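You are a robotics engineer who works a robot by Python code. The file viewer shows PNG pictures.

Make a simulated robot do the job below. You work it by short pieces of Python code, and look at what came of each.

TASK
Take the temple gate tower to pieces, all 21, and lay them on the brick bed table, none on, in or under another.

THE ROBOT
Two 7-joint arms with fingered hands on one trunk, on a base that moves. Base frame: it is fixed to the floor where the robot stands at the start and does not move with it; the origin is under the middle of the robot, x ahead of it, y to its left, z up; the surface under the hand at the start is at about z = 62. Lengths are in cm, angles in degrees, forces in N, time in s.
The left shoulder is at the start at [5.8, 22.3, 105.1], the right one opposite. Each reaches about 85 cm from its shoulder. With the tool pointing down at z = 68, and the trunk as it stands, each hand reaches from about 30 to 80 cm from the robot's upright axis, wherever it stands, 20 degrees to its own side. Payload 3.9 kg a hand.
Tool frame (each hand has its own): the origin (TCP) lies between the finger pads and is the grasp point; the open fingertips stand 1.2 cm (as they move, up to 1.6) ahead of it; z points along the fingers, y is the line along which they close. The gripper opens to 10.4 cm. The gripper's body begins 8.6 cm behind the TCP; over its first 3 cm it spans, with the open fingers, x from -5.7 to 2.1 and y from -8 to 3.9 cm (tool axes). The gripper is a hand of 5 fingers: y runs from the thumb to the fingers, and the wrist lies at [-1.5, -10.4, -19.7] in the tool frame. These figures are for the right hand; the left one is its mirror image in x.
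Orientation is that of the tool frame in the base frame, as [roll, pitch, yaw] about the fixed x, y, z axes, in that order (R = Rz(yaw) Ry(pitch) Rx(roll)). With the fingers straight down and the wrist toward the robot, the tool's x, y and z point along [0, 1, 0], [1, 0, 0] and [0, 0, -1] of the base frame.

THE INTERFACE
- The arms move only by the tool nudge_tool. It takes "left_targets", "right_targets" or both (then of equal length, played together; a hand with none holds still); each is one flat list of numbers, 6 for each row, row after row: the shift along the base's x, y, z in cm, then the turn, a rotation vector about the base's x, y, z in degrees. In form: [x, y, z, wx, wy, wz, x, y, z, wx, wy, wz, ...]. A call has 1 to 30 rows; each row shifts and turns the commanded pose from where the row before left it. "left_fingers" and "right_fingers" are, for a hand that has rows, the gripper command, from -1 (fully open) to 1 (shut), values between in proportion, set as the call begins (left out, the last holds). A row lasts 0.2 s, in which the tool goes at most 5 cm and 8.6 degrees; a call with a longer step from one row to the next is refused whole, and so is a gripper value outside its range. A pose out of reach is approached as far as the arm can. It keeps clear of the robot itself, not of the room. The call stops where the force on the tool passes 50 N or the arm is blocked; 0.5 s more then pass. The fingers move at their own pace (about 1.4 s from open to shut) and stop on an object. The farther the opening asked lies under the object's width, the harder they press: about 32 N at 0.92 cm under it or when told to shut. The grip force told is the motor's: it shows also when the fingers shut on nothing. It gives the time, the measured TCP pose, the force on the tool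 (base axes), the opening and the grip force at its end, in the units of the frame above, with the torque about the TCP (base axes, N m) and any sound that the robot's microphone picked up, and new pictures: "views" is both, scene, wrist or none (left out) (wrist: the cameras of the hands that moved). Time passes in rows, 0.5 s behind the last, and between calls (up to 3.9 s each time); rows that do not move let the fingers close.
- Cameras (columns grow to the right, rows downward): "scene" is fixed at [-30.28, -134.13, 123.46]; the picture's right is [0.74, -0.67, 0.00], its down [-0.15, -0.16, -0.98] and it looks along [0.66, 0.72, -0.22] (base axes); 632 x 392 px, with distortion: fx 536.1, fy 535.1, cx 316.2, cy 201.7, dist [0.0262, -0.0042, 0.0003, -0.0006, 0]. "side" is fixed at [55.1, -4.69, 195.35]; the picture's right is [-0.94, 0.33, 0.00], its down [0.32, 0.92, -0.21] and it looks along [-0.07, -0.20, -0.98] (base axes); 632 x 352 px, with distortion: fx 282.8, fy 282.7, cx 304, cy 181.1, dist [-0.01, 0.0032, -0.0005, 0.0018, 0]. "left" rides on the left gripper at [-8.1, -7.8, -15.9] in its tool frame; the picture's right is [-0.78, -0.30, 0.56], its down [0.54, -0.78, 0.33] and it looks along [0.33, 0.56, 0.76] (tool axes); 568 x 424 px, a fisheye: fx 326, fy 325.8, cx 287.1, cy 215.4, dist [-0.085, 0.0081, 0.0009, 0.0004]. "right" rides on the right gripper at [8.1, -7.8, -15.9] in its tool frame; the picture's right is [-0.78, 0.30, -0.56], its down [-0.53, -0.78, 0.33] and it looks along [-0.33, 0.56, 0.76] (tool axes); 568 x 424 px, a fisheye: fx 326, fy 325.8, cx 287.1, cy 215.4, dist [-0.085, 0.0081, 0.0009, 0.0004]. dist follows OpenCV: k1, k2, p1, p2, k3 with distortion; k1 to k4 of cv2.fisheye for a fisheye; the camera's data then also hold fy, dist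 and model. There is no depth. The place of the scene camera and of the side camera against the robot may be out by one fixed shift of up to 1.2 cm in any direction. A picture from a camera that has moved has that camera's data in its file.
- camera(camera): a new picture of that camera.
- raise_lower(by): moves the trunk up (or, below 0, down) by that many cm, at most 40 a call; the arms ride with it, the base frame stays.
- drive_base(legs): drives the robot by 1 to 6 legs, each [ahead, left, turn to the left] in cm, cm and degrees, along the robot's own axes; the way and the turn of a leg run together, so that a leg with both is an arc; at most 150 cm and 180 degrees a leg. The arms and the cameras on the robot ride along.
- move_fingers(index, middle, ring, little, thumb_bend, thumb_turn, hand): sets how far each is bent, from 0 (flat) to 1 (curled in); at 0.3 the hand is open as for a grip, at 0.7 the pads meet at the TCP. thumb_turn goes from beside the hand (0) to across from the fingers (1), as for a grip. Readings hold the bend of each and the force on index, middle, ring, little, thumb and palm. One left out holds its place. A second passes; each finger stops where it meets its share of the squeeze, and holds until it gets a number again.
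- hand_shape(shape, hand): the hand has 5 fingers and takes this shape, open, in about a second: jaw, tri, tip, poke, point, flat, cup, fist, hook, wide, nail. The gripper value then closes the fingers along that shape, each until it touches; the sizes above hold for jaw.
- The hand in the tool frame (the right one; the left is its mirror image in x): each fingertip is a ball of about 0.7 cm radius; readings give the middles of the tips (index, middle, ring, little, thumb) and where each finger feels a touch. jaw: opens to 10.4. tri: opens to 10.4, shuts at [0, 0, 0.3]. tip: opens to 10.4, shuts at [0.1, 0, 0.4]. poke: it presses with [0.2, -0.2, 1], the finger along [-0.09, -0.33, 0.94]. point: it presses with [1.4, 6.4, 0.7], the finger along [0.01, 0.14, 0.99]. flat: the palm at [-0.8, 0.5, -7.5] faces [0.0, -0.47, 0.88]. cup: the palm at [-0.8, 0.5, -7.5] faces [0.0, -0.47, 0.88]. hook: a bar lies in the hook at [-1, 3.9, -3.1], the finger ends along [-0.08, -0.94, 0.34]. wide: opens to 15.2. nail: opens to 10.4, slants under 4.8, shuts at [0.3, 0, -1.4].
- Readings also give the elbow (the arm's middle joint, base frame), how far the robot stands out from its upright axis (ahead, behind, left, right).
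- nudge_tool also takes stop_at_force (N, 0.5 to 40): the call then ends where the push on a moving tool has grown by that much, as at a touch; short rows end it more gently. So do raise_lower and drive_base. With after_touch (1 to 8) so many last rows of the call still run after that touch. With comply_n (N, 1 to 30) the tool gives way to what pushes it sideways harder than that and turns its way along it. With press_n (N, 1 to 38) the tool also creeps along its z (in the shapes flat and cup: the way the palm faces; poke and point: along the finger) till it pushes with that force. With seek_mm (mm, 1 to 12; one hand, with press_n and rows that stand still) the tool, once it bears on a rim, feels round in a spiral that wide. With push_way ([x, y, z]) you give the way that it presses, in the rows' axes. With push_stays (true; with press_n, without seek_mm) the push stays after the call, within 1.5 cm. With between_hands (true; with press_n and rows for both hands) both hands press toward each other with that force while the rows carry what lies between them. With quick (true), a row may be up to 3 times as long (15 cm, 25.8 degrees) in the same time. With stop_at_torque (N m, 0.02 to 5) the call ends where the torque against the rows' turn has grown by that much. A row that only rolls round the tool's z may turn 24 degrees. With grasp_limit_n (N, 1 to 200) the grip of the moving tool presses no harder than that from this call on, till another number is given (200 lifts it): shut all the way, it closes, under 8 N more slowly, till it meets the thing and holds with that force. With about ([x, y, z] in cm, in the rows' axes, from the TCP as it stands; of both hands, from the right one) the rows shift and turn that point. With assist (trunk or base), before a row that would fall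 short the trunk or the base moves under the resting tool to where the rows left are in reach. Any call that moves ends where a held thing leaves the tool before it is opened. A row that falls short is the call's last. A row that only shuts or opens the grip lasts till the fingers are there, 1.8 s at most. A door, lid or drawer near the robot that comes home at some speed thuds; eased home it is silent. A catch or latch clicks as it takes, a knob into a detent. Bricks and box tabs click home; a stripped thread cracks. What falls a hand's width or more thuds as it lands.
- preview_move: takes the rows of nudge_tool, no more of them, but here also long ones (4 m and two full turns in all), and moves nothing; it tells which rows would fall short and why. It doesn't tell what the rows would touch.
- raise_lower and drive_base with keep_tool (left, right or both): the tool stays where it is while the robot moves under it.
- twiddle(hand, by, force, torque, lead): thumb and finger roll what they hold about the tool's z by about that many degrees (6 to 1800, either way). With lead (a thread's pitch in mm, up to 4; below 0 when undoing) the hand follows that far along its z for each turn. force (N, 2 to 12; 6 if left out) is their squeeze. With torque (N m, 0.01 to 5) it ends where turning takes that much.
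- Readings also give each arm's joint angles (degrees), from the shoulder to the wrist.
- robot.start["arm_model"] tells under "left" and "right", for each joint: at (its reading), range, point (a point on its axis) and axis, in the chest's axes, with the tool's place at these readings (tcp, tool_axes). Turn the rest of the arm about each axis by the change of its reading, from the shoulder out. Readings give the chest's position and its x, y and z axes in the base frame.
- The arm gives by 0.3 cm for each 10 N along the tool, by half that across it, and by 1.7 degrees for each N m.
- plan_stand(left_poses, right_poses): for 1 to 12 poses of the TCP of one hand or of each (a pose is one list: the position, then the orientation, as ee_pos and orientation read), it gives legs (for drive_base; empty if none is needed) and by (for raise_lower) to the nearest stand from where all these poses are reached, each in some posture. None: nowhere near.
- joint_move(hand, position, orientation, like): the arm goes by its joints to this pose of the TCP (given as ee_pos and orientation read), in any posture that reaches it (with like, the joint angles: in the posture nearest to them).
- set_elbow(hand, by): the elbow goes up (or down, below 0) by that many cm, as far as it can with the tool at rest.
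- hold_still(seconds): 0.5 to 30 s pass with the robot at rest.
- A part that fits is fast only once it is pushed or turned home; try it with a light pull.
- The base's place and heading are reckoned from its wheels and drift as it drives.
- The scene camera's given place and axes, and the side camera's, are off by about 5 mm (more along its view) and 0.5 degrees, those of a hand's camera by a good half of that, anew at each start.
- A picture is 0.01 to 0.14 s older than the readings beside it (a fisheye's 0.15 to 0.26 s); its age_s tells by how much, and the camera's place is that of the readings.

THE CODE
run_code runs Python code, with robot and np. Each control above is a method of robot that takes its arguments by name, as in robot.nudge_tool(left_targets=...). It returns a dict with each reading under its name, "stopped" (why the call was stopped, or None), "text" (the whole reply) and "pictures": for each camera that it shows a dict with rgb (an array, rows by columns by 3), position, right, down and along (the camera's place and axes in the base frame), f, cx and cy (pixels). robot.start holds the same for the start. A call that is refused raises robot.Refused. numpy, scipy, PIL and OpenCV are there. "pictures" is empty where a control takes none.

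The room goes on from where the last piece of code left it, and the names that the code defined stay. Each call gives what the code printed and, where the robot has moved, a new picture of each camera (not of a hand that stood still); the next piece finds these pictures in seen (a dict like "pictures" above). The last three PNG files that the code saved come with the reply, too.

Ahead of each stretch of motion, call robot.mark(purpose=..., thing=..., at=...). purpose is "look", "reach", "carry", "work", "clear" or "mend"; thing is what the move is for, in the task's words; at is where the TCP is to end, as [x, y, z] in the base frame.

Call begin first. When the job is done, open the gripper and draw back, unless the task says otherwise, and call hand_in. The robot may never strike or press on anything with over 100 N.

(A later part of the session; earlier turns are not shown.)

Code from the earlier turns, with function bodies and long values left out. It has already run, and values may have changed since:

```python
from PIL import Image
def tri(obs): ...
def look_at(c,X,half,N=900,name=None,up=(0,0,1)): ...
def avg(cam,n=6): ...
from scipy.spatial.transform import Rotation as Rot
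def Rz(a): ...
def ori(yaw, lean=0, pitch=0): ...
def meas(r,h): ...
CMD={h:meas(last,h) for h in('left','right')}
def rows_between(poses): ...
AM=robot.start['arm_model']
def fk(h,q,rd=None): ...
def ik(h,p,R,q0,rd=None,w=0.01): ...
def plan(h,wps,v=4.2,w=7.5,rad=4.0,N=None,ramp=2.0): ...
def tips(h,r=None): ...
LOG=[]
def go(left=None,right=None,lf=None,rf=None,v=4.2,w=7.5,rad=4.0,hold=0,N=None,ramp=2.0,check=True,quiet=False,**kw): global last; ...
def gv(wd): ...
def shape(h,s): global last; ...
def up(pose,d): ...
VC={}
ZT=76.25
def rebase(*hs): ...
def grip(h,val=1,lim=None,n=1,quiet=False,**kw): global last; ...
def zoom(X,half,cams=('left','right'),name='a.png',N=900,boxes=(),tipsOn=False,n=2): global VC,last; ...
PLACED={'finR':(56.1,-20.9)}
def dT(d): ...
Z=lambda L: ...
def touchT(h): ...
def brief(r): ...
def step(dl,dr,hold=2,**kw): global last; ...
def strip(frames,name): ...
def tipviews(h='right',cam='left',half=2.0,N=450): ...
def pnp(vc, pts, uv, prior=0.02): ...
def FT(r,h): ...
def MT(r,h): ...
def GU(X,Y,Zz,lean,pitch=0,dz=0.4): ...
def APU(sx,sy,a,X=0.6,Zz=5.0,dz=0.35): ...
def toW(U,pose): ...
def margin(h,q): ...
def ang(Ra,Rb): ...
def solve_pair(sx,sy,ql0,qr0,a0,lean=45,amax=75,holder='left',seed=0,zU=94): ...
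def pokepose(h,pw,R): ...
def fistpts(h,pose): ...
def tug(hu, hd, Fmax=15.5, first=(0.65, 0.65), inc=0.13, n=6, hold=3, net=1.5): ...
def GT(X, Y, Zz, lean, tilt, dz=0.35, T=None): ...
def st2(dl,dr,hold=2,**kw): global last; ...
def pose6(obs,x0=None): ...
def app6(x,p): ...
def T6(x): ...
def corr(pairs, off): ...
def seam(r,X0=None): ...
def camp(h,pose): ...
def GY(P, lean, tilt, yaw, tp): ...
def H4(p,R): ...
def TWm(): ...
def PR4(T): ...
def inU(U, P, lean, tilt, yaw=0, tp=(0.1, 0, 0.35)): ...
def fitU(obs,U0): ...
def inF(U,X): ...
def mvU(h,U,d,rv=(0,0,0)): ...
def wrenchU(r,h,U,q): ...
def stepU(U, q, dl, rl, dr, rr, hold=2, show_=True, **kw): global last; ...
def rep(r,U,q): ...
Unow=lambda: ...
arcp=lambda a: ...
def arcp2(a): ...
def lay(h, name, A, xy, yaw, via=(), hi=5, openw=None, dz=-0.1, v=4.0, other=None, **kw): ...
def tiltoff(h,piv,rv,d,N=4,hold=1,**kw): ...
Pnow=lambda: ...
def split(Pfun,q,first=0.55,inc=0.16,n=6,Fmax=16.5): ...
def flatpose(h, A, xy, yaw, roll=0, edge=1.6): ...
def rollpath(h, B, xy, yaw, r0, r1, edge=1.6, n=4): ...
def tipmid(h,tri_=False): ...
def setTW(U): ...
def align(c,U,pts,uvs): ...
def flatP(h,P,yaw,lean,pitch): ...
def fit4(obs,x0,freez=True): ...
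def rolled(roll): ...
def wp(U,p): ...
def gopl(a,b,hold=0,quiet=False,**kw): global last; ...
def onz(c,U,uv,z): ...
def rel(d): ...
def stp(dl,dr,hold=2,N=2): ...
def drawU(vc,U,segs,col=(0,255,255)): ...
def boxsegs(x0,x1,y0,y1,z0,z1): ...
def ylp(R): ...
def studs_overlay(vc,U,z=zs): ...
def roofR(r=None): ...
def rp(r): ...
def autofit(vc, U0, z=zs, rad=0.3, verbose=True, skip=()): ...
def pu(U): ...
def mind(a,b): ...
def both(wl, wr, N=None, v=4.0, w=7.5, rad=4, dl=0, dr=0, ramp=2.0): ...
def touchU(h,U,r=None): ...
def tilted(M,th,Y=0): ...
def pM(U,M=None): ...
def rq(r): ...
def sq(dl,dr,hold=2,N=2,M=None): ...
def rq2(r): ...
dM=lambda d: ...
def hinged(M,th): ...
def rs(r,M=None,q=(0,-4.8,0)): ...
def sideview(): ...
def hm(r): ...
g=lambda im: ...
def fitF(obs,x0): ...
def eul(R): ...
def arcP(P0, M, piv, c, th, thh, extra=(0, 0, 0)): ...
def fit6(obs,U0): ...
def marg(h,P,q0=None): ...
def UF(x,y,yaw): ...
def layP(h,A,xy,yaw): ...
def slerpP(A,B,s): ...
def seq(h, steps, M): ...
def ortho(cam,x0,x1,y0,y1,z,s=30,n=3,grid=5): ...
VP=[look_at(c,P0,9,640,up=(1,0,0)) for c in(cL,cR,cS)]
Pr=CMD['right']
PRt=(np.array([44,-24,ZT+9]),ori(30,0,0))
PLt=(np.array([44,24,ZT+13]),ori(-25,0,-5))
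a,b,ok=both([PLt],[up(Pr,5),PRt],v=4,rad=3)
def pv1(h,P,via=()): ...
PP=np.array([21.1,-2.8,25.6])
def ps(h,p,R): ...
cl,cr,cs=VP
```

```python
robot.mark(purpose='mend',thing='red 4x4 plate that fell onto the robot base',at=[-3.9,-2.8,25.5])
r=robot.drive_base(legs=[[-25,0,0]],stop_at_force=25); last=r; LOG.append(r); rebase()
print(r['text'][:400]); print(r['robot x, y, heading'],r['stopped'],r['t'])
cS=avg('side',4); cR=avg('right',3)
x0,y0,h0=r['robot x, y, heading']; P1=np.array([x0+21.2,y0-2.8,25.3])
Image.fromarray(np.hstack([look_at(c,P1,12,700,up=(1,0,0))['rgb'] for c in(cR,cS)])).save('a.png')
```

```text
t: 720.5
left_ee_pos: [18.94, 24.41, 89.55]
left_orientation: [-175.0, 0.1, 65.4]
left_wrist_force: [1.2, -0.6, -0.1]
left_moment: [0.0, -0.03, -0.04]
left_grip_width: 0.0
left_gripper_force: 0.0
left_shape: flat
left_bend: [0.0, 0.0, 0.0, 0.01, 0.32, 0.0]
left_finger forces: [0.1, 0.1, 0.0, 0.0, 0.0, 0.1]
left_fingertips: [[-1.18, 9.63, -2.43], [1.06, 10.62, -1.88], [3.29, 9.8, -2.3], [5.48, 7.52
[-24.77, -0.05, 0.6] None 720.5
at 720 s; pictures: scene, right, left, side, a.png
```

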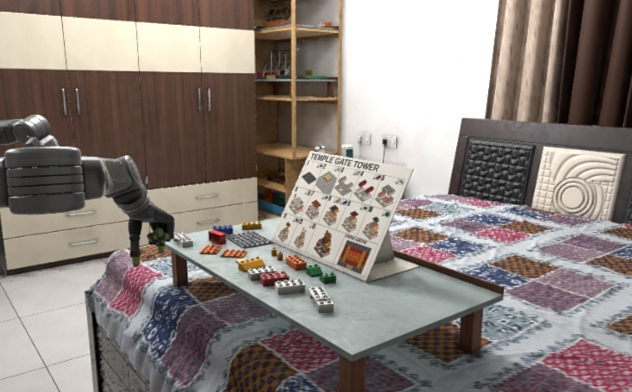

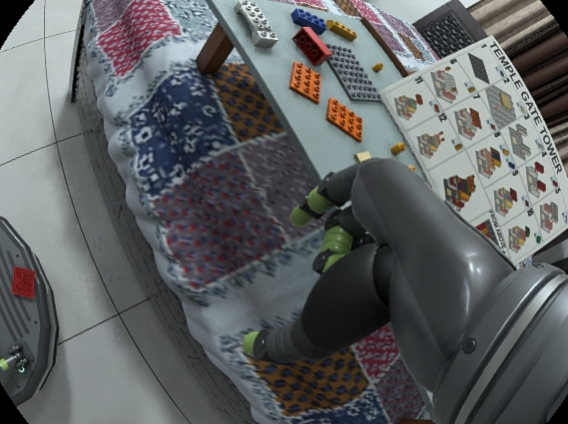

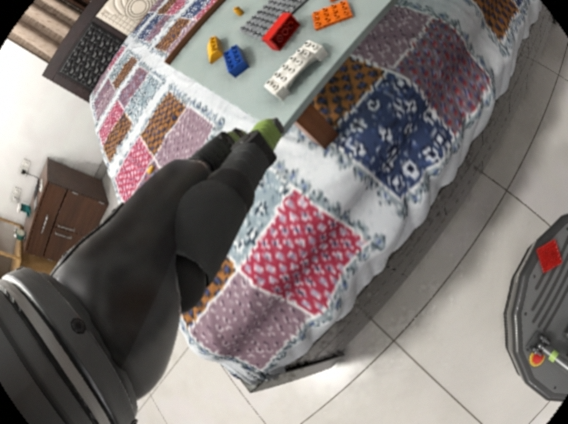

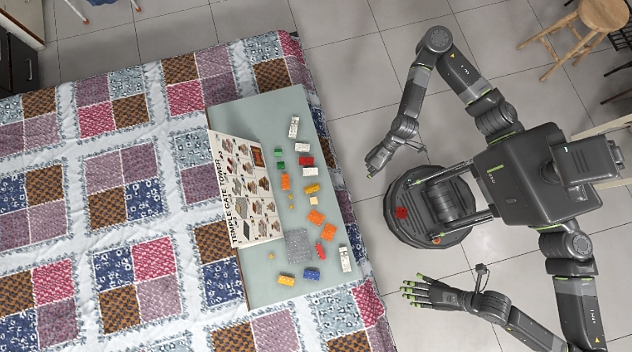

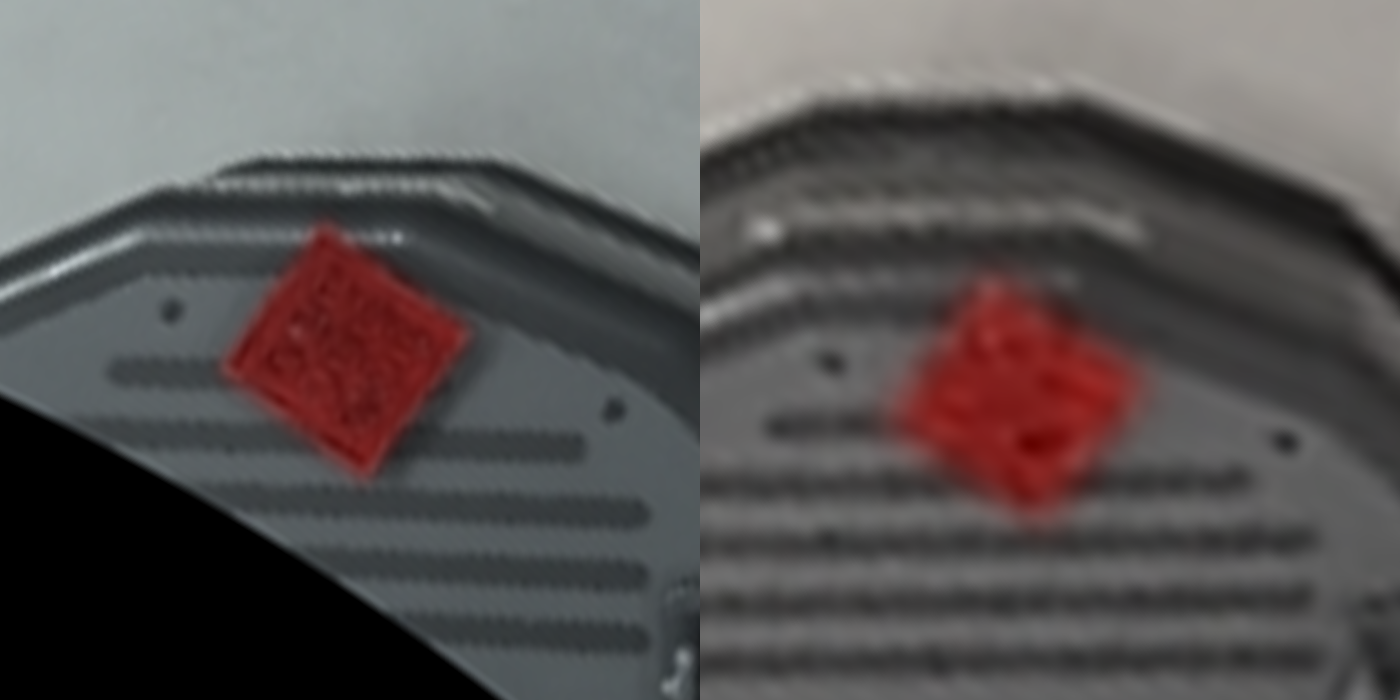

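```python
r=robot.raise_lower(by=-13); last=r; LOG.append(r); rebase()
print(r['stopped'],r['chest position'],r['chest axes'],r['trunk travel left (down, up)'],r['right_ee_pos'],r['left_ee_pos'],r['right_joint angles'])
shape('right','wide')
RB=H4(np.array([x0,y0,0]),Rz(h0)); P1=wp(RB,(21.2,-2.85,25.3))
for yw in(53,):
    for z in(33,27,26,25.5,25,24.5):
        print(yw,z,pv1('right',(np.r_[P1[:2],z],ori(yw+h0)),via=[(wp(RB,(38,-14,52)),ori(45,0,0)),(np.r_[P1[:2],33],ori(yw+h0))])[:260])
```

```text
None [-16.2, -0.02, 91.19] [[0.9169, 0.0076, -0.3991], [-0.0082, 1.0, 0.0001], [0.3991, 0.0032, 0.9169]] [-5.0, 34.2] [19.21, -23.32, 72.59] [18.77, 24.46, 76.57] [88.7, 83.2, -57.4, 141.6, -103.8, 64.5, -149.1]
right wide [[0.63, 8.19, -1.41], [-1.17, 7.73, -0.99], [-2.94, 7.34, -1.06], [-4.74, 6.8, -2.84], [-0.12, -8.31, -1.44]] [0.15, 0.2, 0.21, 0.16, 0.0, 1.0] 14.97
53 33 right hand would fall short: row 1, 2, 3 (row 1: joint 4 at its end (1 is at the shoulder); short by 17.7 cm and 11.0 degrees; another posture of the arm reaches the last pose; with assist the robot looks for a place from which the rows are in reach)
53 27 right hand would fall short: row 1, 2, 3 (row 1: joint 4 at its end (1 is at the shoulder); short by 17.7 cm and 11.0 degrees; another posture of the arm reaches the last pose; with assist the robot looks for a place from which the rows are in reach)
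53 26 right hand would fall short: row 1, 2, 3 (row 1: joint 4 at its end (1 is at the shoulder); short by 17.7 cm and 11.0 degrees; another posture of the arm reaches the last pose; with assist the robot looks for a place from which the rows are in reach)
53 25.5 right hand would fall short: row 1, 2, 3 (row 1: joint 4 at its end (1 is at the shoulder); short by 17.7 cm and 11.0 degrees; another posture of the arm reaches the last pose; with assist the robot looks for a place from which the rows are in reach)
53 25 right hand would fall short: row 1, 2, 3 (row 1: joint 4 at its end (1 is at the shoulder); short by 17.7 cm and 11.0 degrees; another posture of the arm reaches the last pose; with assist the robot looks for a place from which the rows are in reach)
53 24.5 right hand would fall short: row 1, 2, 3 (row 1: joint 4 at its end (1 is at the shoulder); short by 17.7 cm and 11.0 degrees; no clear posture reaches the last pose from here; it does with the base -7.1 cm ahead and 7.1 to the left; with assist the robot look
at 724 s; pictures: scene, right, left, side
```

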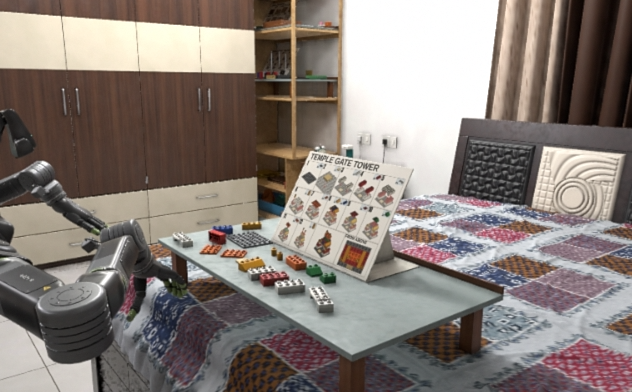

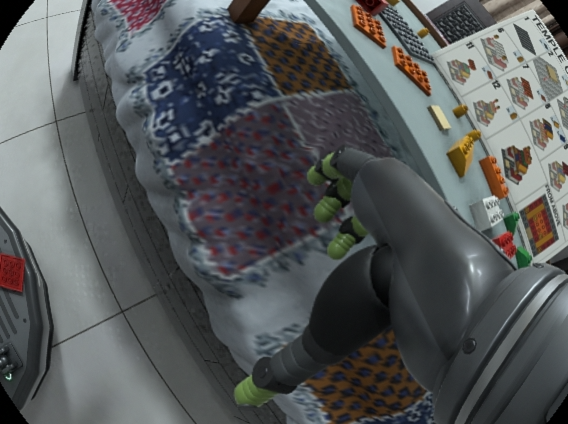

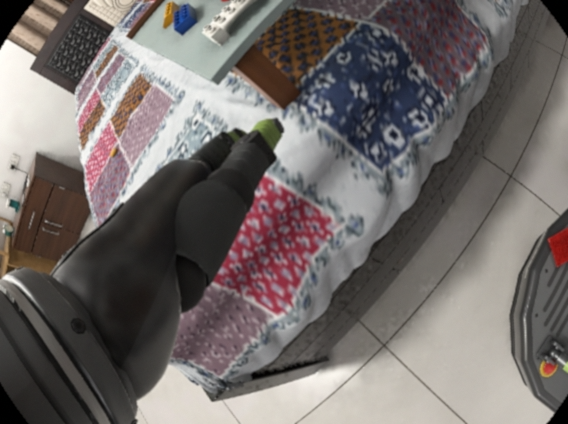

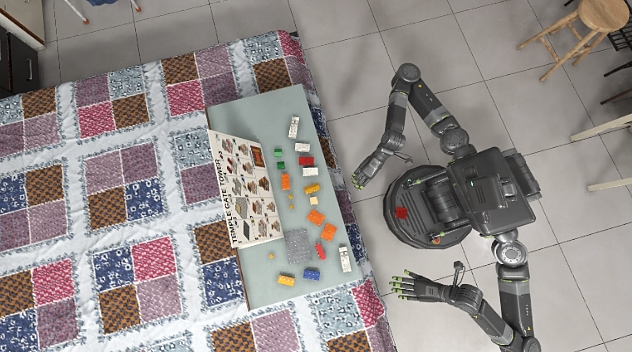

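```python
q0=np.array(last['right_joint angles']); rg=np.array(AM['right']['range'])
print(fk('right',q0)[0],CMD['right'][0])
rng=np.random.default_rng(0)
for yw in(53,-37,143):
    T=(np.r_[P1[:2],27],ori(yw+h0)); S=[]
    for i in range(25):
        s=q0 if i==0 else rng.uniform(rg[:,0],rg[:,1])
        q,e=ik('right',T[0],T[1],s,w=0.003)
        if e<0.1:
            m=np.minimum(q-rg[:,0],rg[:,1]-q).min(); S.append((np.abs(q-q0).sum(),q.round(),round(m)))
    S.sort(key=lambda x:x[0]); print(yw)
    for s in S[:8]: print('  ',round(s[0]),s[1],s[2],np.round(fk('right',s[1])[2][3],0) if hasattr(fk('right',s[1])[2],'__len__') else '')
```

```text
[ 19.16 -23.33  72.65] [ 19.21 -23.32  72.59]
53
   544 [ -1.  23. -49.  98.  -6. -28.   2.] 46 [-24. -34.  61.]
   550 [ 17.  32. -74.  98. -22. -33.  39.] 46 [-15. -38.  61.]
   565 [ 26.  33. -87.  98. -27. -37.  53.] 46 [-11. -38.  61.]
   595 [-18.  -6. -13.  98.  26. -36. -68.] 17 [-33. -18.  64.]
   609 [-19. -16.  -3.  98.  30. -41. -85.] 7 [-32. -13.  65.]
   618 [-19. -23.   3.  98.  31. -45. -94.] 0 [-31. -10.  66.]
   619 [ -19.  -23.    3.   98. -149.   45.   86.] 0 [-31. -10.  66.]
   633 [ -14.    7.  -25.   98. -163.   30.  136.] 1 [-31. -25.  63.]
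-37
   485 [  54.   -2. -134.   84. -164.  101.  -14.] 0 [  3. -19.  61.]
   485 [  54.   -2. -134.   84. -164.  101.  -14.] 0 [  3. -19.  61.]
   489 [  58.   -7. -141.   84. -156.   99.   -8.] 6 [  5. -17.  62.]
   549 [-11.  -5. -41.  84. 110.  66. -77.] 18 [-30. -18.  62.]
   549 [  1.   4. -59.  84. 124.  80. -69.] 27 [-24. -23.  59.]
   551 [  1.   4. -59.  84. 125.  80. -69.] 27 [-24. -23.  59.]
   593 [-21. -23. -19.  84.  90.  44. -81.] 0 [-32.  -9.  67.]
   647 [  34.    9. -104.   84.  164.  101.  -40.] 0 [ -7. -25.  58.]
143
   442 [  39.   23.  -79.   86. -118.   62.   89.] 46 [ -4. -33.  60.]
   455 [  51.   24.  -96.   86. -109.   51.   95.] 47 [  2. -34.  62.]
   470 [  20.   15.  -50.   86. -135.   79.   76.] 29 [-13. -29.  58.]
   471 [  60.   22. -110.   86. -102.   42.   99.] 37 [  6. -33.  64.]
   494 [  67.   18. -121.   86.  -96.   34.  101.] 26 [  9. -30.  66.]
   528 [ 26.  19. -60.  86.  51. -73. -99.] 42 [-10. -31.  58.]
   558 [  64.   20. -116.   86.   81.  -37.  -80.] 31 [  7. -32.  65.]
   559 [  11.    3.  -31.   86.   30.  -88. -117.] 26 [-18. -23.  57.]
at 724 s; pictures: none, as the robot has not moved
```

```python
q0=np.array(last['left_joint angles']); print(q0)
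T=(np.r_[P1[:2],33],ori(-37+h0))
for via in([(wp(RB,(38,14,55)),ori(-32,0,0))],[]):
    print(pv1('left',(np.r_[P1[:2],26],T[1]),via=via+[T])[:300])
wl=[(wp(RB,(39,14,55)),ori(-32,0,0)),up(T,4),T]
a=plan('left',wl,4.5,7.5,8,None,2.5); q=q0
for P in a:
    q,e=ik('left',P[0],P[1],q); pts=fk('left',q)[2]
    print(P[0].round(),q.round(),round(e,2),'elbow',pts[3].round())
```

```text
[ 84.4  73.8 -39.  138.2  82.9 -85.   35.5]
left hand would fall short: row 1, 2, 3 (row 1: joint 4 at its end (1 is at the shoulder); short by 18.4 cm and 6.0 degrees; another posture of the arm reaches the last pose; with assist the robot looks for a place from which the rows are in reach)
left hand would fall short: row 1, 2 (row 1: joint 4 at its end (1 is at the shoulder); short by 51.4 cm and 12.0 degrees; another posture of the arm reaches the last pose; with assist the robot looks for a place from which the rows are in reach)
[19. 24. 77.] [ 84.  73. -39. 138.  82. -85.  36.] 0.0 elbow [-3. 54. 86.]
[19. 24. 76.] [ 83.  74. -40. 139.  81. -84.  36.] 0.0 elbow [-3. 54. 86.]
[18. 23. 74.] [ 80.  74. -42. 142.  76. -81.  38.] 0.0 elbow [-3. 54. 85.]
[17. 21. 70.] [ 74.  72. -46. 144.  68. -77.  40.] 0.36 elbow [-3. 53. 84.]
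[17. 20. 66.] [ 68.  69. -50. 144.  58. -74.  41.] 1.11 elbow [-3. 53. 81.]
[16. 18. 62.] [ 62.  66. -54. 144.  47. -71.  42.] 1.22 elbow [-3. 52. 79.]
[15. 16. 59.] [ 55.  62. -59. 144.  34. -69.  45.] 0.82 elbow [-3. 51. 76.]
[13. 14. 55.] [ 49.  58. -63. 144.  22. -69.  47.] 0.14 elbow [-4. 49. 73.]
[11. 12. 52.] [ 44.  53. -67. 142.  12. -70.  48.] 0.01 elbow [-5. 48. 70.]
[ 9.  9. 50.] [ 40.  48. -71. 140.   3. -71.  49.] 0.01 elbow [-6. 46. 68.]
[ 6.  7. 47.] [ 35.  43. -75. 137.  -5. -71.  50.] 0.01 elbow [-7. 44. 65.]
[ 4.  4. 45.] [ 32.  39. -79. 133. -13. -71.  51.] 0.0 elbow [-9. 41. 63.]
[ 1.  2. 42.] [ 28.  34. -82. 127. -19. -69.  52.] 0.0 elbow [-10.  39.  62.]
[-1. -0. 39.] [ 25.  30. -84. 121. -24. -67.  54.] 0.0 elbow [-12.  37.  60.]
[-3. -2. 36.] [ 23.  27. -86. 114. -29. -64.  57.] 0.0 elbow [-13.  35.  60.]
[-4. -3. 34.] [ 23.  25. -86. 108. -31. -61.  60.] 0.0 elbow [-13.  34.  59.]
[-4. -3. 33.] [ 23.  25. -86. 106. -31. -60.  60.] 0.0 elbow [-13.  34.  59.]
at 724 s; pictures: scene, side
```

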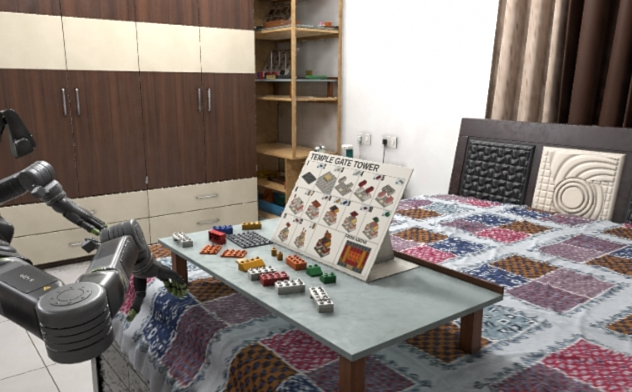

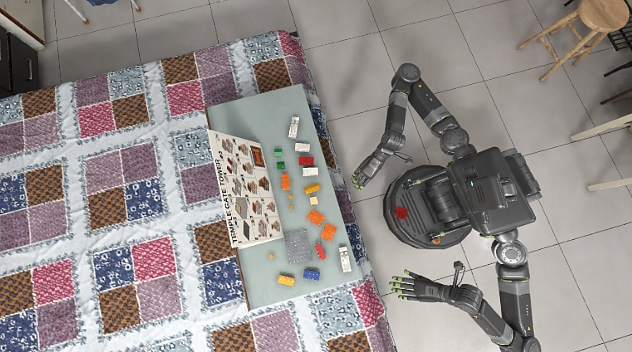

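```python
wl=[(np.array([16,19,64.]),ori(-32,0,-20)),(np.array([10,10,50.]),ori(-35,0,-14)),up(T,4),T]
a=plan('left',wl,4.5,7.5,8,None,2.5); q=q0
for P in a:
    q,e=ik('left',P[0],P[1],q); pts=fk('left',q)[2]
    print(P[0].round(),q.round(),round(e,2),'elbow',pts[3].round(),'maxx',round((P[0]+P[1]@np.array([0,9.5,-4]))[0],1),round((P[0]+P[1]@np.array([5.8,9,-4]))[0],1))
print(robot.preview_move(left_targets=rows_between(a))['text'][:300])
```

```text
[19. 24. 77.] [ 84.  73. -39. 138.  82. -85.  36.] 0.0 elbow [-3. 54. 86.] maxx 27.7 29.6
[19. 24. 76.] [ 84.  73. -40. 139.  81. -85.  36.] 0.0 elbow [-3. 53. 86.] maxx 27.5 29.5
[18. 23. 74.] [ 82.  70. -43. 139.  79. -87.  37.] 0.0 elbow [-2. 53. 84.] maxx 27.0 29.2
[17. 22. 70.] [ 80.  65. -48. 139.  74. -89.  38.] 0.0 elbow [ 0. 52. 82.] maxx 26.2 28.5
[16. 20. 66.] [ 78.  60. -54. 138.  69. -90.  39.] 0.0 elbow [ 2. 50. 80.] maxx 25.1 27.7
[15. 18. 63.] [ 74.  56. -58. 138.  62. -90.  40.] 0.0 elbow [ 3. 49. 78.] maxx 23.9 26.6
[14. 16. 59.] [ 69.  53. -63. 139.  53. -88.  42.] 0.0 elbow [ 3. 48. 76.] maxx 22.5 25.2
[12. 14. 56.] [ 64.  50. -68. 139.  43. -86.  45.] 0.01 elbow [ 2. 46. 73.] maxx 20.9 23.8
[11. 11. 52.] [ 59.  46. -72. 138.  32. -84.  47.] 0.01 elbow [ 2. 45. 71.] maxx 19.2 22.1
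[ 9.  9. 49.] [ 55.  43. -77. 136.  22. -82.  49.] 0.01 elbow [ 1. 43. 68.] maxx 17.1 20.0
[ 7.  7. 47.] [ 49.  40. -81. 134.  11. -80.  51.] 0.01 elbow [-1. 42. 66.] maxx 14.7 17.7
[ 4.  4. 44.] [ 44.  36. -86. 131.   0. -78.  54.] 0.01 elbow [-3. 40. 64.] maxx 12.1 15.1
[ 1.  2. 42.] [ 39.  33. -89. 127. -10. -76.  57.] 0.01 elbow [-5. 39. 62.] maxx 9.4 12.4
[-1. -0. 39.] [ 35.  30. -93. 121. -20. -72.  61.] 0.01 elbow [-7. 37. 61.] maxx 6.8 9.8
[-3. -2. 36.] [ 32.  26. -95. 113. -27. -68.  65.] 0.01 elbow [-9. 35. 60.] maxx 4.7 7.7
[-4. -3. 34.] [ 31.  25. -95. 108. -29. -65.  67.] 0.0 elbow [-9. 34. 59.] maxx 4.1 7.1
[-4. -3. 33.] [ 31.  25. -95. 106. -30. -64.  68.] 0.0 elbow [-9. 34. 59.] maxx 4.1 7.1
every row is in reach
left fingertips at the last pose, as now bent (base frame): [[3.6, -9.4, 35.3], [5.8, -8.1, 34.8], [6.5, -5.9, 35.3], [5.9, -2.7, 36.5], [-1.2, -9.3, 37.6]]
at 724 s; pictures: scene, side
```

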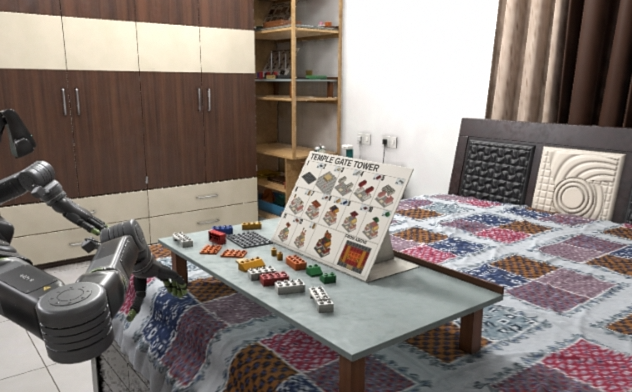

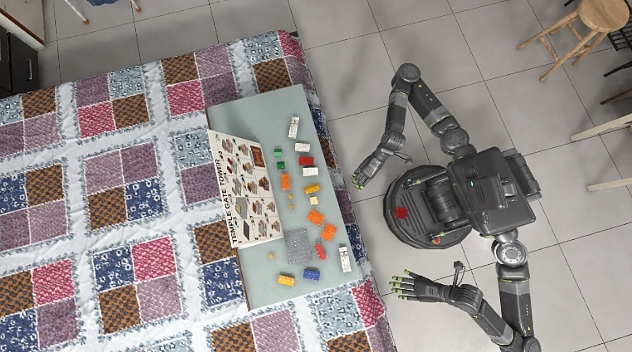

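```python
shape('left','wide')
T=(wp(RB,(21.2,-2.85,31))-ori(-37+h0)@np.array([0.7,0,0]),ori(-37+h0))
robot.mark(purpose='mend',thing='red 4x4 plate that fell onto the robot base',at=[float(x) for x in T[0]])
r=go(left=[(np.array([16,19,64.]),ori(-32,0,-20)),(np.array([10,10,50.]),ori(-35,0,-14)),up(T,4),T],v=4.5,rad=8,ramp=2.5,hold=1)
print(r['chest position'],r['left_joint angles'],r['robot x, y, heading'],tips('left').round(1))
zoom(P1,8,cams=('left',),name='a.png',N=1000,n=4)
```

```text
left wide [[-0.7, 8.28, -1.59], [1.09, 8.38, -1.32], [2.88, 8.6, -1.81], [4.67, 7.68, -3.69], [-1.12, -7.49, -0.86]] [0.14, 0.15, 0.11, 0.0, 0.03, 0.77] 12.71
L p [-3.76 -3.31 31.07] T [-52.8    8.42 -45.18] err [ 0.2  -0.07  0.07] [0.2 0.1 0.2] F [0.7, -0.7, 0.1] M [-0.01, -0.02, 0.02] w 15.17 g 0.1 ff [0.0, 0.0, 0.0, 0.1, 0.0, 0.1]
[-16.23, -0.13, 91.2] [29.2, 23.0, -94.9, 101.8, -31.2, -61.2, 69.5] [-24.76, -0.05, 0.6] [[  2.5  -8.7  32.6]
 [  3.6  -7.3  32.4]
 [  4.7  -6.1  32.7]
 [  5.1  -4.2  34.9]
 [-10.5   1.6  32.6]]
at 728 s; pictures: scene, left, side, a.png
```

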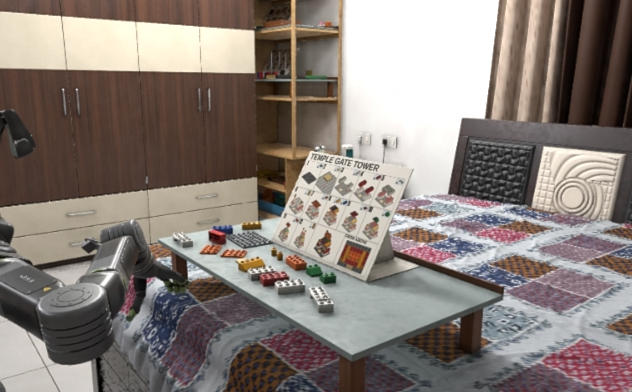

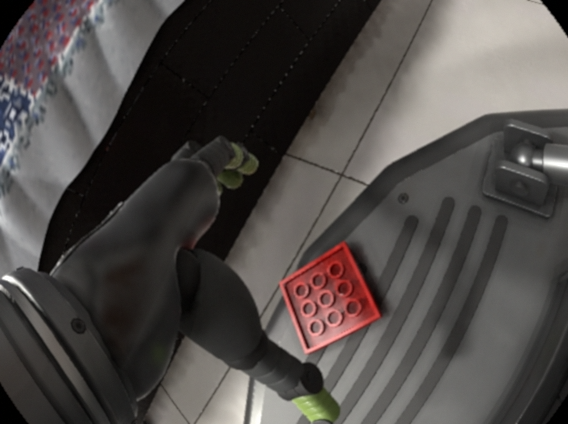

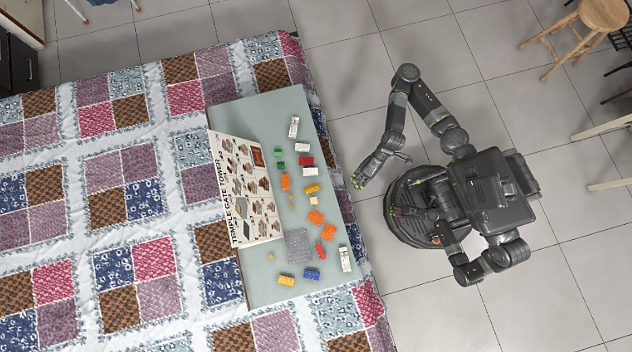

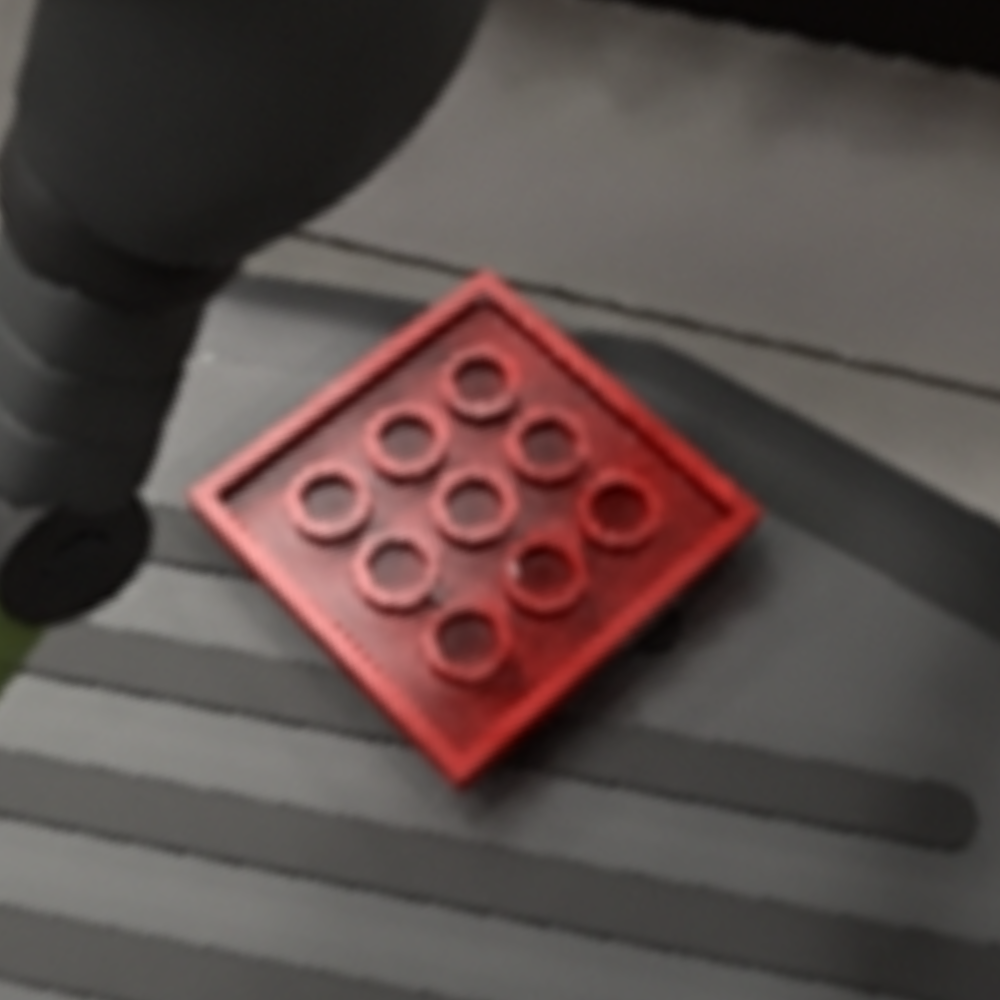

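```python
vl=VC['left']
tub={(1.6,1.6):(479,381),(0,0):(473,503),(-1.6,-1.6):(468,640),(-1.6,1.6):(329,500),(1.6,-1.6):(621,508),(0,1.6):(406,437),(1.6,0):(547,443),(-1.6,0):(396,567),(0,-1.6):(546,571)}
cor={(3.19,3.19):(485,268),(3.19,-3.19):(764,514),(-3.19,-3.19):(461,787),(-3.19,3.19):(187,497)}
U0=H4(P1,Rz(-36.4))
for nm,dd,o in(('all',{**tub,**cor},(0,0)),('tubes',tub,(0,0)),('corners',cor,(0,0)),('all+off',{**tub,**cor},(14,5))):
    U=fit6([(vl,(x,y,0),np.array(uv)+o) for (x,y),uv in dd.items()],U0); print(nm,U[:3,3].round(2),Rot.from_matrix(U[:3,:3]).as_euler('xyz',degrees=True).round(1))
URP=U
R=ori(-36.4)
for z in(26,25.6,25.3,25,24.7,24.4):
    print(z,pv1('left',(np.r_[URP[:2,3],z]-R@np.array([0.7,0,0]),R))[:150])
# fingertip arcs seen so far in jaw/wide shape
for x in LOG:
    for h in('left','right'):
        if x.get(h+'_shape') in('jaw','wide') and 4.5<x[h+'_grip_width']<8: print(h,x['t'],x[h+'_shape'],x[h+'_grip_width'],x[h+'_fingertips']); break
```

```text
rms 0.9
all [-4.   -2.37 25.86] [  0.6  -0.7 -34.7]
 rms 0.8
tubes [-4.05 -2.38 25.98] [  0.4  -0.  -34.5]
 rms 0.2
corners [-3.98 -2.37 25.78] [  0.9  -1.1 -34.7]
 rms 0.9
all+off [-4.02 -2.6  25.82] [  0.2  -0.9 -34.9]
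26 every row is in reach
25.6 every row is in reach
25.3 every row is in reach
25 every row is in reach
24.7 every row is in reach
24.4 every row is in reach
left 256.0 jaw 6.29 [[-0.6, 3.6, 0.38], [1.05, 3.62, 0.42], [2.72, 3.75, 0.03], [4.26, 4.39, -1.27], [-0.1, -4.14, 0.25]]
left 257.8 jaw 5.88 [[-0.52, 3.5, 0.44], [1.08, 3.38, 0.45], [2.85, 3.32, 0.11], [4.29, 4.13, -1.22], [-0.17, -4.07, 0.27]]
left 258.8 jaw 5.79 [[-0.52, 3.5, 0.44], [1.08, 3.38, 0.45], [2.85, 3.32, 0.11], [4.31, 4.28, -1.15], [-0.17, -4.07, 0.27]]
left 260.7 jaw 5.01 [[-0.53, 3.44, 0.43], [1.12, 3.32, 0.36], [2.7, 3.27, 0.02], [4.25, 3.81, -1.18], [-0.07, -4.02, 0.33]]
left 261.9 jaw 4.99 [[-0.53, 3.44, 0.43], [1.12, 3.32, 0.36], [2.7, 3.27, 0.02], [4.33, 3.76, -1.21], [-0.07, -4.02, 0.33]]
left 262.6 jaw 4.97 [[-0.42, 3.36, 0.45], [1.12, 3.32, 0.36], [2.89, 3.33, 0.01], [4.19, 3.61, -1.18], [0.0, -4.01, 0.31]]
left 263.7 jaw 4.72 [[-0.64, 3.28, 0.35], [1.12, 3.32, 0.36], [2.67, 3.18, -0.08], [4.21, 3.27, -1.15], [0.19, -3.8, 0.25]]
left 264.5 jaw 4.7 [[-0.64, 3.28, 0.35], [1.04, 3.17, 0.46], [2.84, 3.18, 0.02], [4.29, 3.15, -1.22], [0.01, -3.77, 0.32]]
left 266.6 jaw 4.64 [[-0.64, 3.28, 0.35], [0.99, 3.21, 0.36], [2.63, 3.12, 0.01], [4.33, 3.14, -1.23], [-0.1, -3.78, 0.31]]
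left 267.8 jaw 4.61 [[-0.64, 3.28, 0.35], [0.99, 3.21, 0.36], [2.63, 3.12, 0.01], [4.33, 3.14, -1.23], [-0.1, -3.78, 0.31]]
left 268.5 jaw 4.61 [[-0.64, 3.28, 0.35], [0.99, 3.21, 0.36], [2.63, 3.12, 0.01], [4.33, 3.14, -1.23], [-0.05, -3.81, 0.31]]
left 269.1 jaw 4.61 [[-0.64, 3.28, 0.35], [0.99, 3.21, 0.36], [2.63, 3.12, 0.01], [4.33, 3.14, -1.23], [-0.05, -3.81, 0.31]]
left 269.8 jaw 4.61 [[-0.64, 3.28, 0.35], [0.99, 3.21, 0.36], [2.63, 3.12, 0.01], [4.33, 3.14, -1.23], [-0.11, -3.79, 0.29]]
left 270.3 jaw 4.61 [[-0.64, 3.28, 0.35], [0.99, 3.21, 0.36], [2.63, 3.12, 0.01], [4.33, 3.14, -1.23], [-0.11, -3.79, 0.29]]
left 270.9 jaw 4.63 [[-0.64, 3.28, 0.35], [0.99, 3.21, 0.36], [2.63, 3.12, 0.01], [4.28, 3.12, -1.27], [-0.11, -3.79, 0.29]]
left 271.6 jaw 4.63 [[-0.64, 3.28, 0.35], [0.99, 3.21, 0.36], [2.63, 3.12, 0.01], [4.28, 3.12, -1.27], [-0.11, -3.79, 0.29]]
left 272.4 jaw 4.63 [[-0.64, 3.28, 0.35], [0.99, 3.21, 0.36], [2.63, 3.12, 0.01], [4.28, 3.12, -1.27], [-0.11, -3.79, 0.29]]
left 273.1 jaw 4.57 [[-0.61, 3.18, 0.35], [0.99, 3.14, 0.46], [2.7, 3.1, 0.0], [4.27, 3.0, -1.16], [-0.1, -3.9, 0.28]]
left 273.9 jaw 4.55 [[-0.57, 3.07, 0.38], [1.02, 2.99, 0.42], [2.67, 2.89, 0.03], [4.27, 3.0, -1.16], [-0.1, -3.9, 0.28]]
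left 274.6 jaw 4.55 [[-0.57, 3.07, 0.38], [1.02, 2.99, 0.42], [2.67, 2.89, 0.03], [4.27, 3.0, -1.16], [-0.1, -3.9, 0.28]]
left 275.3 jaw 4.55 [[-0.57, 3.07, 0.38], [1.02, 2.99, 0.42], [2.67, 2.89, 0.03], [4.16, 2.92, -1.18], [-0.15, -3.98, 0.29]]
left 275.8 jaw 4.54 [[-0.57, 3.07, 0.38], [1.02, 2.99, 0.42], [2.72, 2.79, 0.06], [4.3, 2.96, -1.21], [-0.15, -3.98, 0.29]]
left 276.7 jaw 4.58 [[-0.63, 2.98, 0.37], [1.02, 2.78, 0.38], [2.6, 2.7, 0.01], [4.3, 2.96, -1.21], [-0.28, -4.12, 0.31]]
left 277.7 jaw 4.59 [[-0.63, 2.98, 0.37], [1.02, 2.78, 0.38], [2.6, 2.7, 0.01], [4.3, 2.96, -1.21], [-0.28, -4.12, 0.31]]
left 278.4 jaw 4.59 [[-0.63, 2.98, 0.37], [1.02, 2.78, 0.38], [2.6, 2.7, 0.01], [4.3, 2.96, -1.21], [-0.28, -4.12, 0.31]]
left 279.0 jaw 4.59 [[-0.63, 2.98, 0.37], [0.95, 2.86, 0.25], [2.6, 2.7, 0.01], [4.3, 2.96, -1.21], [-0.31, -4.0, 0.24]]
left 279.7 jaw 4.6 [[-0.62, 3.1, 0.36], [1.04, 3.02, 0.31], [2.66, 2.79, -0.04], [4.3, 2.96, -1.21], [-0.33, -3.89, 0.25]]
left 280.7 jaw 7.42 [[-0.66, 4.38, 0.38], [1.05, 4.22, 0.41], [2.72, 4.21, 0.07], [4.33, 4.33, -1.34], [-0.17, -4.87, 0.2]]
left 291.7 jaw 6.06 [[-0.59, 3.55, 0.45], [1.09, 3.64, 0.36], [2.86, 3.64, 0.02], [4.32, 4.3, -1.12], [-0.09, -4.24, 0.17]]
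left 292.8 jaw 6.01 [[-0.59, 3.55, 0.45], [1.09, 3.64, 0.36], [2.86, 3.64, 0.02], [4.32, 4.3, -1.12], [-0.09, -4.24, 0.17]]
left 294.2 jaw 5.79 [[-0.59, 3.51, 0.4], [1.14, 3.39, 0.42], [2.69, 3.48, 0.02], [4.22, 4.17, -1.16], [0.05, -4.25, 0.3]]
left 295.5 jaw 5.18 [[-0.63, 3.06, 0.48], [1.09, 3.19, 0.26], [2.79, 3.27, -0.08], [4.14, 4.02, -1.15], [0.0, -4.27, 0.21]]
left 296.6 jaw 5.07 [[-0.5, 3.0, 0.4], [1.11, 3.12, 0.33], [2.72, 3.14, -0.04], [4.16, 3.76, -1.19], [0.02, -4.39, 0.28]]
left 297.3 jaw 5.04 [[-0.5, 3.0, 0.4], [1.11, 3.12, 0.33], [2.72, 3.14, -0.04], [4.16, 3.76, -1.19], [0.0, -4.48, 0.3]]
left 298.1 jaw 5.04 [[-0.5, 3.0, 0.4], [1.1, 3.08, 0.28], [2.72, 3.14, -0.04], [4.16, 3.76, -1.19], [0.0, -4.48, 0.3]]
left 298.9 jaw 5.03 [[-0.5, 3.0, 0.4], [1.1, 3.08, 0.28], [2.72, 3.14, -0.04], [4.16, 3.76, -1.19], [0.0, -4.48, 0.3]]
left 299.6 jaw 5.03 [[-0.5, 3.0, 0.4], [1.1, 3.08, 0.28], [2.72, 3.14, -0.04], [4.16, 3.76, -1.19], [0.0, -4.48, 0.3]]
left 300.3 jaw 5.03 [[-0.5, 3.0, 0.4], [1.1, 3.08, 0.28], [2.72, 3.14, -0.04], [4.16, 3.76, -1.19], [0.0, -4.48, 0.3]]
left 300.9 jaw 5.03 [[-0.5, 3.0, 0.4], [1.1, 3.08, 0.28], [2.72, 3.14, -0.04], [4.16, 3.76, -1.19], [0.0, -4.48, 0.3]]
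left 301.7 jaw 5.03 [[-0.5, 3.0, 0.4], [1.1, 3.08, 0.28], [2.72, 3.14, -0.04], [4.16, 3.76, -1.19], [0.0, -4.48, 0.3]]
left 303.1 jaw 4.69 [[-0.5, 3.0, 0.4], [1.07, 3.17, 0.32], [2.72, 3.14, -0.04], [4.16, 3.76, -1.19], [0.01, -4.32, 0.25]]
left 304.1 jaw 4.69 [[-0.58, 3.09, 0.39], [1.16, 3.27, 0.36], [2.79, 3.18, -0.04], [4.16, 3.76, -1.19], [-0.09, -4.06, 0.32]]
left 306.5 jaw 4.56 [[-0.58, 3.09, 0.39], [1.04, 3.09, 0.29], [2.74, 3.15, -0.03], [4.24, 3.3, -1.19], [-0.01, -3.93, 0.24]]
left 308.2 jaw 4.56 [[-0.58, 3.09, 0.39], [1.04, 3.09, 0.29], [2.74, 3.15, -0.03], [4.24, 3.3, -1.19], [-0.01, -3.93, 0.24]]
left 309.6 jaw 4.56 [[-0.58, 3.09, 0.39], [1.04, 3.09, 0.29], [2.74, 3.15, -0.03], [4.24, 3.3, -1.19], [-0.01, -3.93, 0.24]]
left 310.9 jaw 4.56 [[-0.58, 3.09, 0.39], [1.04, 3.09, 0.29], [2.74, 3.15, -0.03], [4.24, 3.3, -1.19], [-0.01, -3.93, 0.24]]
left 311.7 jaw 4.61 [[-0.58, 3.09, 0.39], [1.04, 3.09, 0.29], [2.74, 3.15, -0.03], [4.24, 3.3, -1.19], [-0.01, -3.93, 0.24]]
left 312.6 jaw 4.61 [[-0.58, 3.09, 0.39], [1.04, 3.09, 0.29], [2.74, 3.15, -0.03], [4.24, 3.3, -1.19], [-0.01, -4.06, 0.33]]
left 313.3 jaw 4.59 [[-0.52, 3.02, 0.36], [1.09, 2.98, 0.25], [2.71, 3.0, 0.04], [4.05, 3.25, -1.24], [-0.01, -4.06, 0.33]]
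left 313.9 jaw 4.59 [[-0.52, 3.02, 0.36], [1.09, 2.98, 0.25], [2.71, 3.0, 0.04], [4.05, 3.25, -1.24], [-0.01, -4.06, 0.33]]
left 314.7 jaw 4.58 [[-0.52, 3.02, 0.36], [1.09, 2.98, 0.25], [2.71, 3.0, 0.04], [4.19, 3.15, -1.24], [-0.02, -4.03, 0.36]]
left 317.1 jaw 5.24 [[-0.56, 3.01, 0.39], [1.26, 3.11, 0.3], [2.72, 3.03, -0.03], [4.23, 3.25, -1.15], [0.06, -4.01, 0.27]]
left 320.4 jaw 5.24 [[-0.56, 3.01, 0.39], [1.26, 3.11, 0.3], [2.72, 3.03, -0.03], [4.23, 3.25, -1.15], [0.06, -4.01, 0.27]]
left 322.5 jaw 5.61 [[-0.48, 3.19, 0.45], [1.15, 3.29, 0.3], [2.75, 3.26, 0.01], [4.22, 3.54, -1.11], [0.1, -4.02, 0.25]]
left 323.3 jaw 5.63 [[-0.48, 3.19, 0.45], [1.15, 3.29, 0.3], [2.75, 3.26, 0.01], [4.3, 3.42, -1.15], [-0.07, -3.94, 0.32]]
left 324.4 jaw 7.85 [[-0.47, 4.55, 0.44], [1.08, 4.51, 0.36], [2.7, 4.6, 0.05], [4.34, 4.69, -1.41], [-0.01, -4.87, 0.27]]
left 328.1 jaw 7.78 [[-0.59, 4.59, 0.37], [1.05, 4.64, 0.4], [2.62, 4.75, -0.05], [4.34, 4.69, -1.41], [0.01, -4.62, 0.29]]
at 728 s; pictures: scene, side
```

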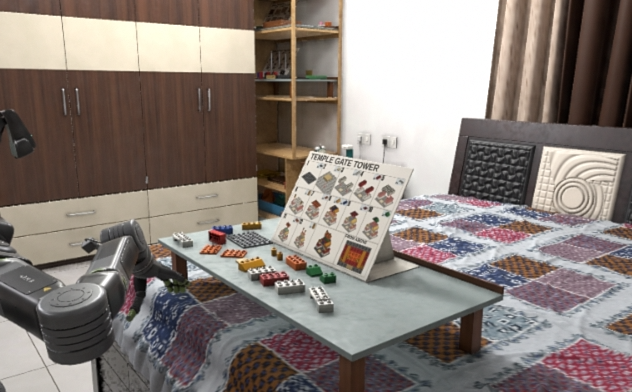

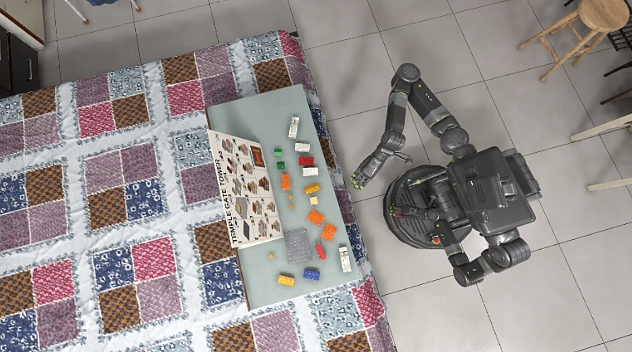

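```python
URP=H4(np.array([-4.02,-2.55,25.82]),Rz(-34.8))
R=ori(-34.8,3,1); PGP=(np.r_[URP[:2,3],25.95]-R@np.array([0.6,-0.15,0]),R)
robot.mark(purpose='mend',thing='red 4x4 plate that fell onto the robot base',at=[float(x) for x in PGP[0]])
r=go(left=[up(PGP,1.5),PGP],v=1.6,rad=1,quiet=True)
print(meas(r,'left')[0]-PGP[0])
r=grip('left',1-2*8.0/15.2,n=2,quiet=True,lim=5)
print(r['left_wrist_force'],r['left_finger forces'],r['left_grip_width'],inF(URP,tips('left')).round(2).tolist(),touchU('left',URP))
zoom(URP[:3,3],6.5,cams=('left',),name='a.png',N=1000,n=3,tipsOn=True)
```

```text
[ 0.07 -0.05 -0.08]
[-0.5, 0.1, 1.3] [0.0, 0.0, 0.0, 0.0, 0.0, 0.0] 8.1 [[4.95, -1.17, -0.07], [4.86, 0.47, -0.18], [4.95, 2.12, 0.1], [5.04, 3.76, 1.51], [-4.61, -0.72, -0.09]] [None, [4.93, 0.8, -1.0], None, None, None]
at 733 s; pictures: scene, left, side, a.png
```

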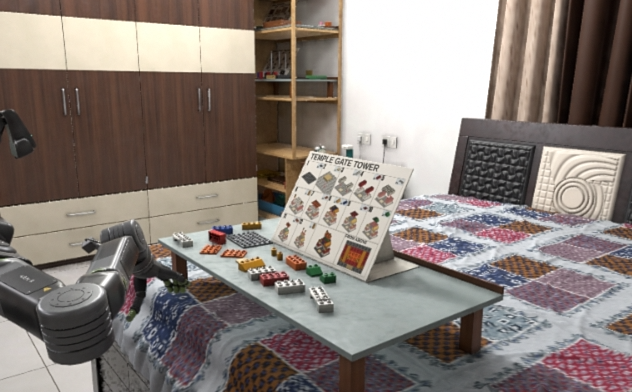

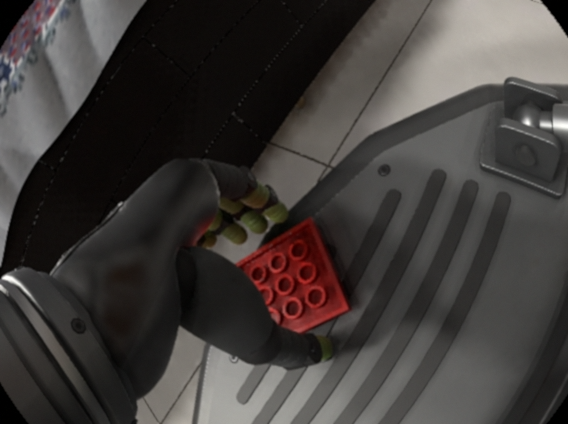

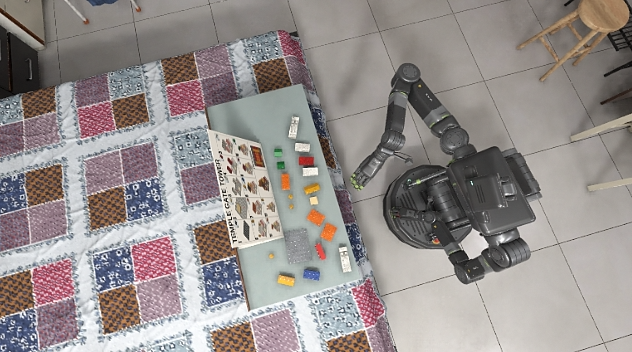

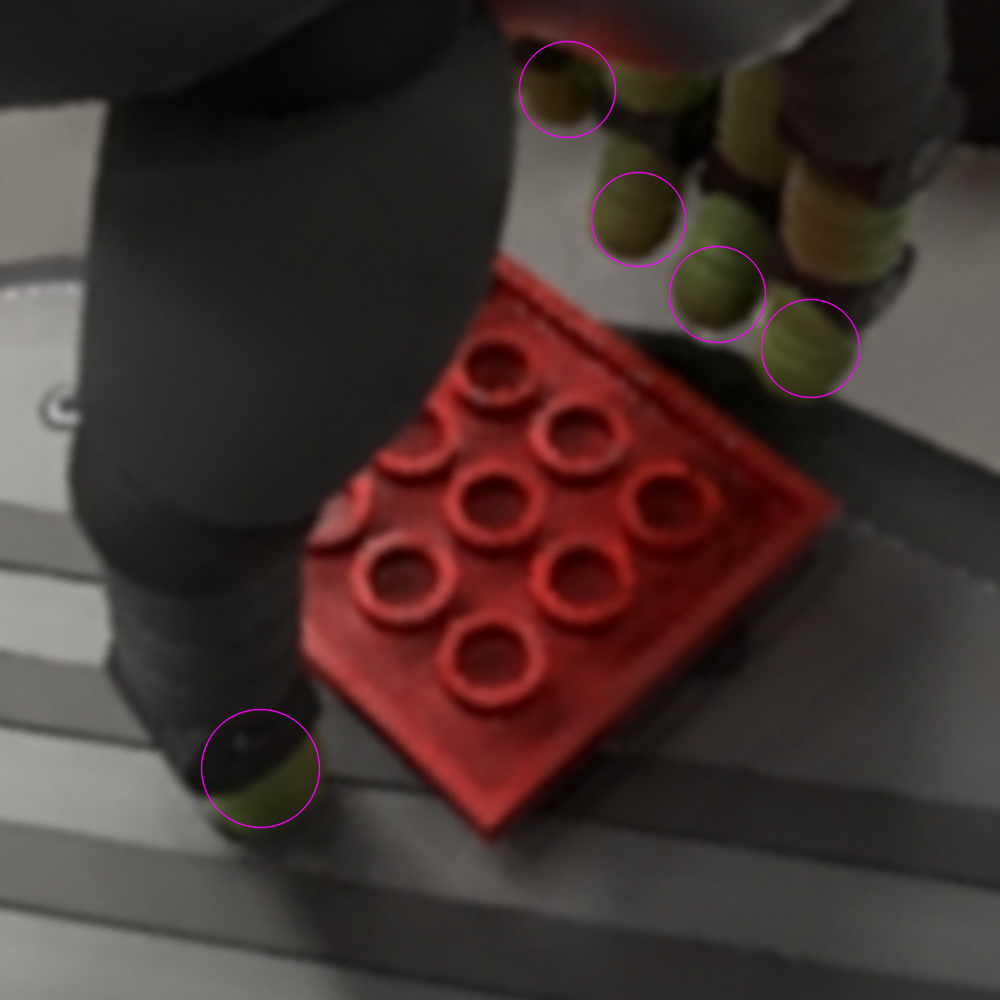

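```python
vl=VC['left']
dd={(1.6,1.6):(496,367),(0,0):(495,501),(-1.6,-1.6):(492,657),(1.6,-1.6):(669,503),(1.6,0):(579,433),(-1.6,0):(404,577),(0,-1.6):(582,578),(3.19,-3.19):(842,507),(-3.19,-3.19):(492,840)}
U=fit6([(vl,(x,y,0),np.array(uv)+(8,3)) for (x,y),uv in dd.items()],URP); print(U[:3,3].round(2),Rot.from_matrix(U[:3,:3]).as_euler('xyz',degrees=True).round(1))
r=grip('left',1,n=2,quiet=True,lim=6)
print(r['left_wrist_force'],r['left_finger forces'],r['left_grip_width'],inF(URP,tips('left')).round(2).tolist(),touchU('left',URP))
zoom(URP[:3,3],6.5,cams=('left',),name='a.png',N=1000,n=3,tipsOn=True)
```

```text
rms 1.3
[-4.15 -2.61 25.88] [  1.2  -0.5 -34.6]
[0.1, -0.3, 2.0] [2.1, 2.8, 0.5, 0.1, 5.0, 0.0] 5.93 [[3.62, -1.25, -0.13], [3.71, 0.48, -0.15], [3.67, 2.05, 0.19], [4.44, 3.75, 1.34], [-3.7, -0.62, -0.12]] [[3.03, -1.21, -0.15], [3.35, 0.68, -0.48], [3.03, 2.06, 0.18], None, [-3.43, -0.59, -0.19]]
at 734 s; pictures: scene, left, side, a.png
```

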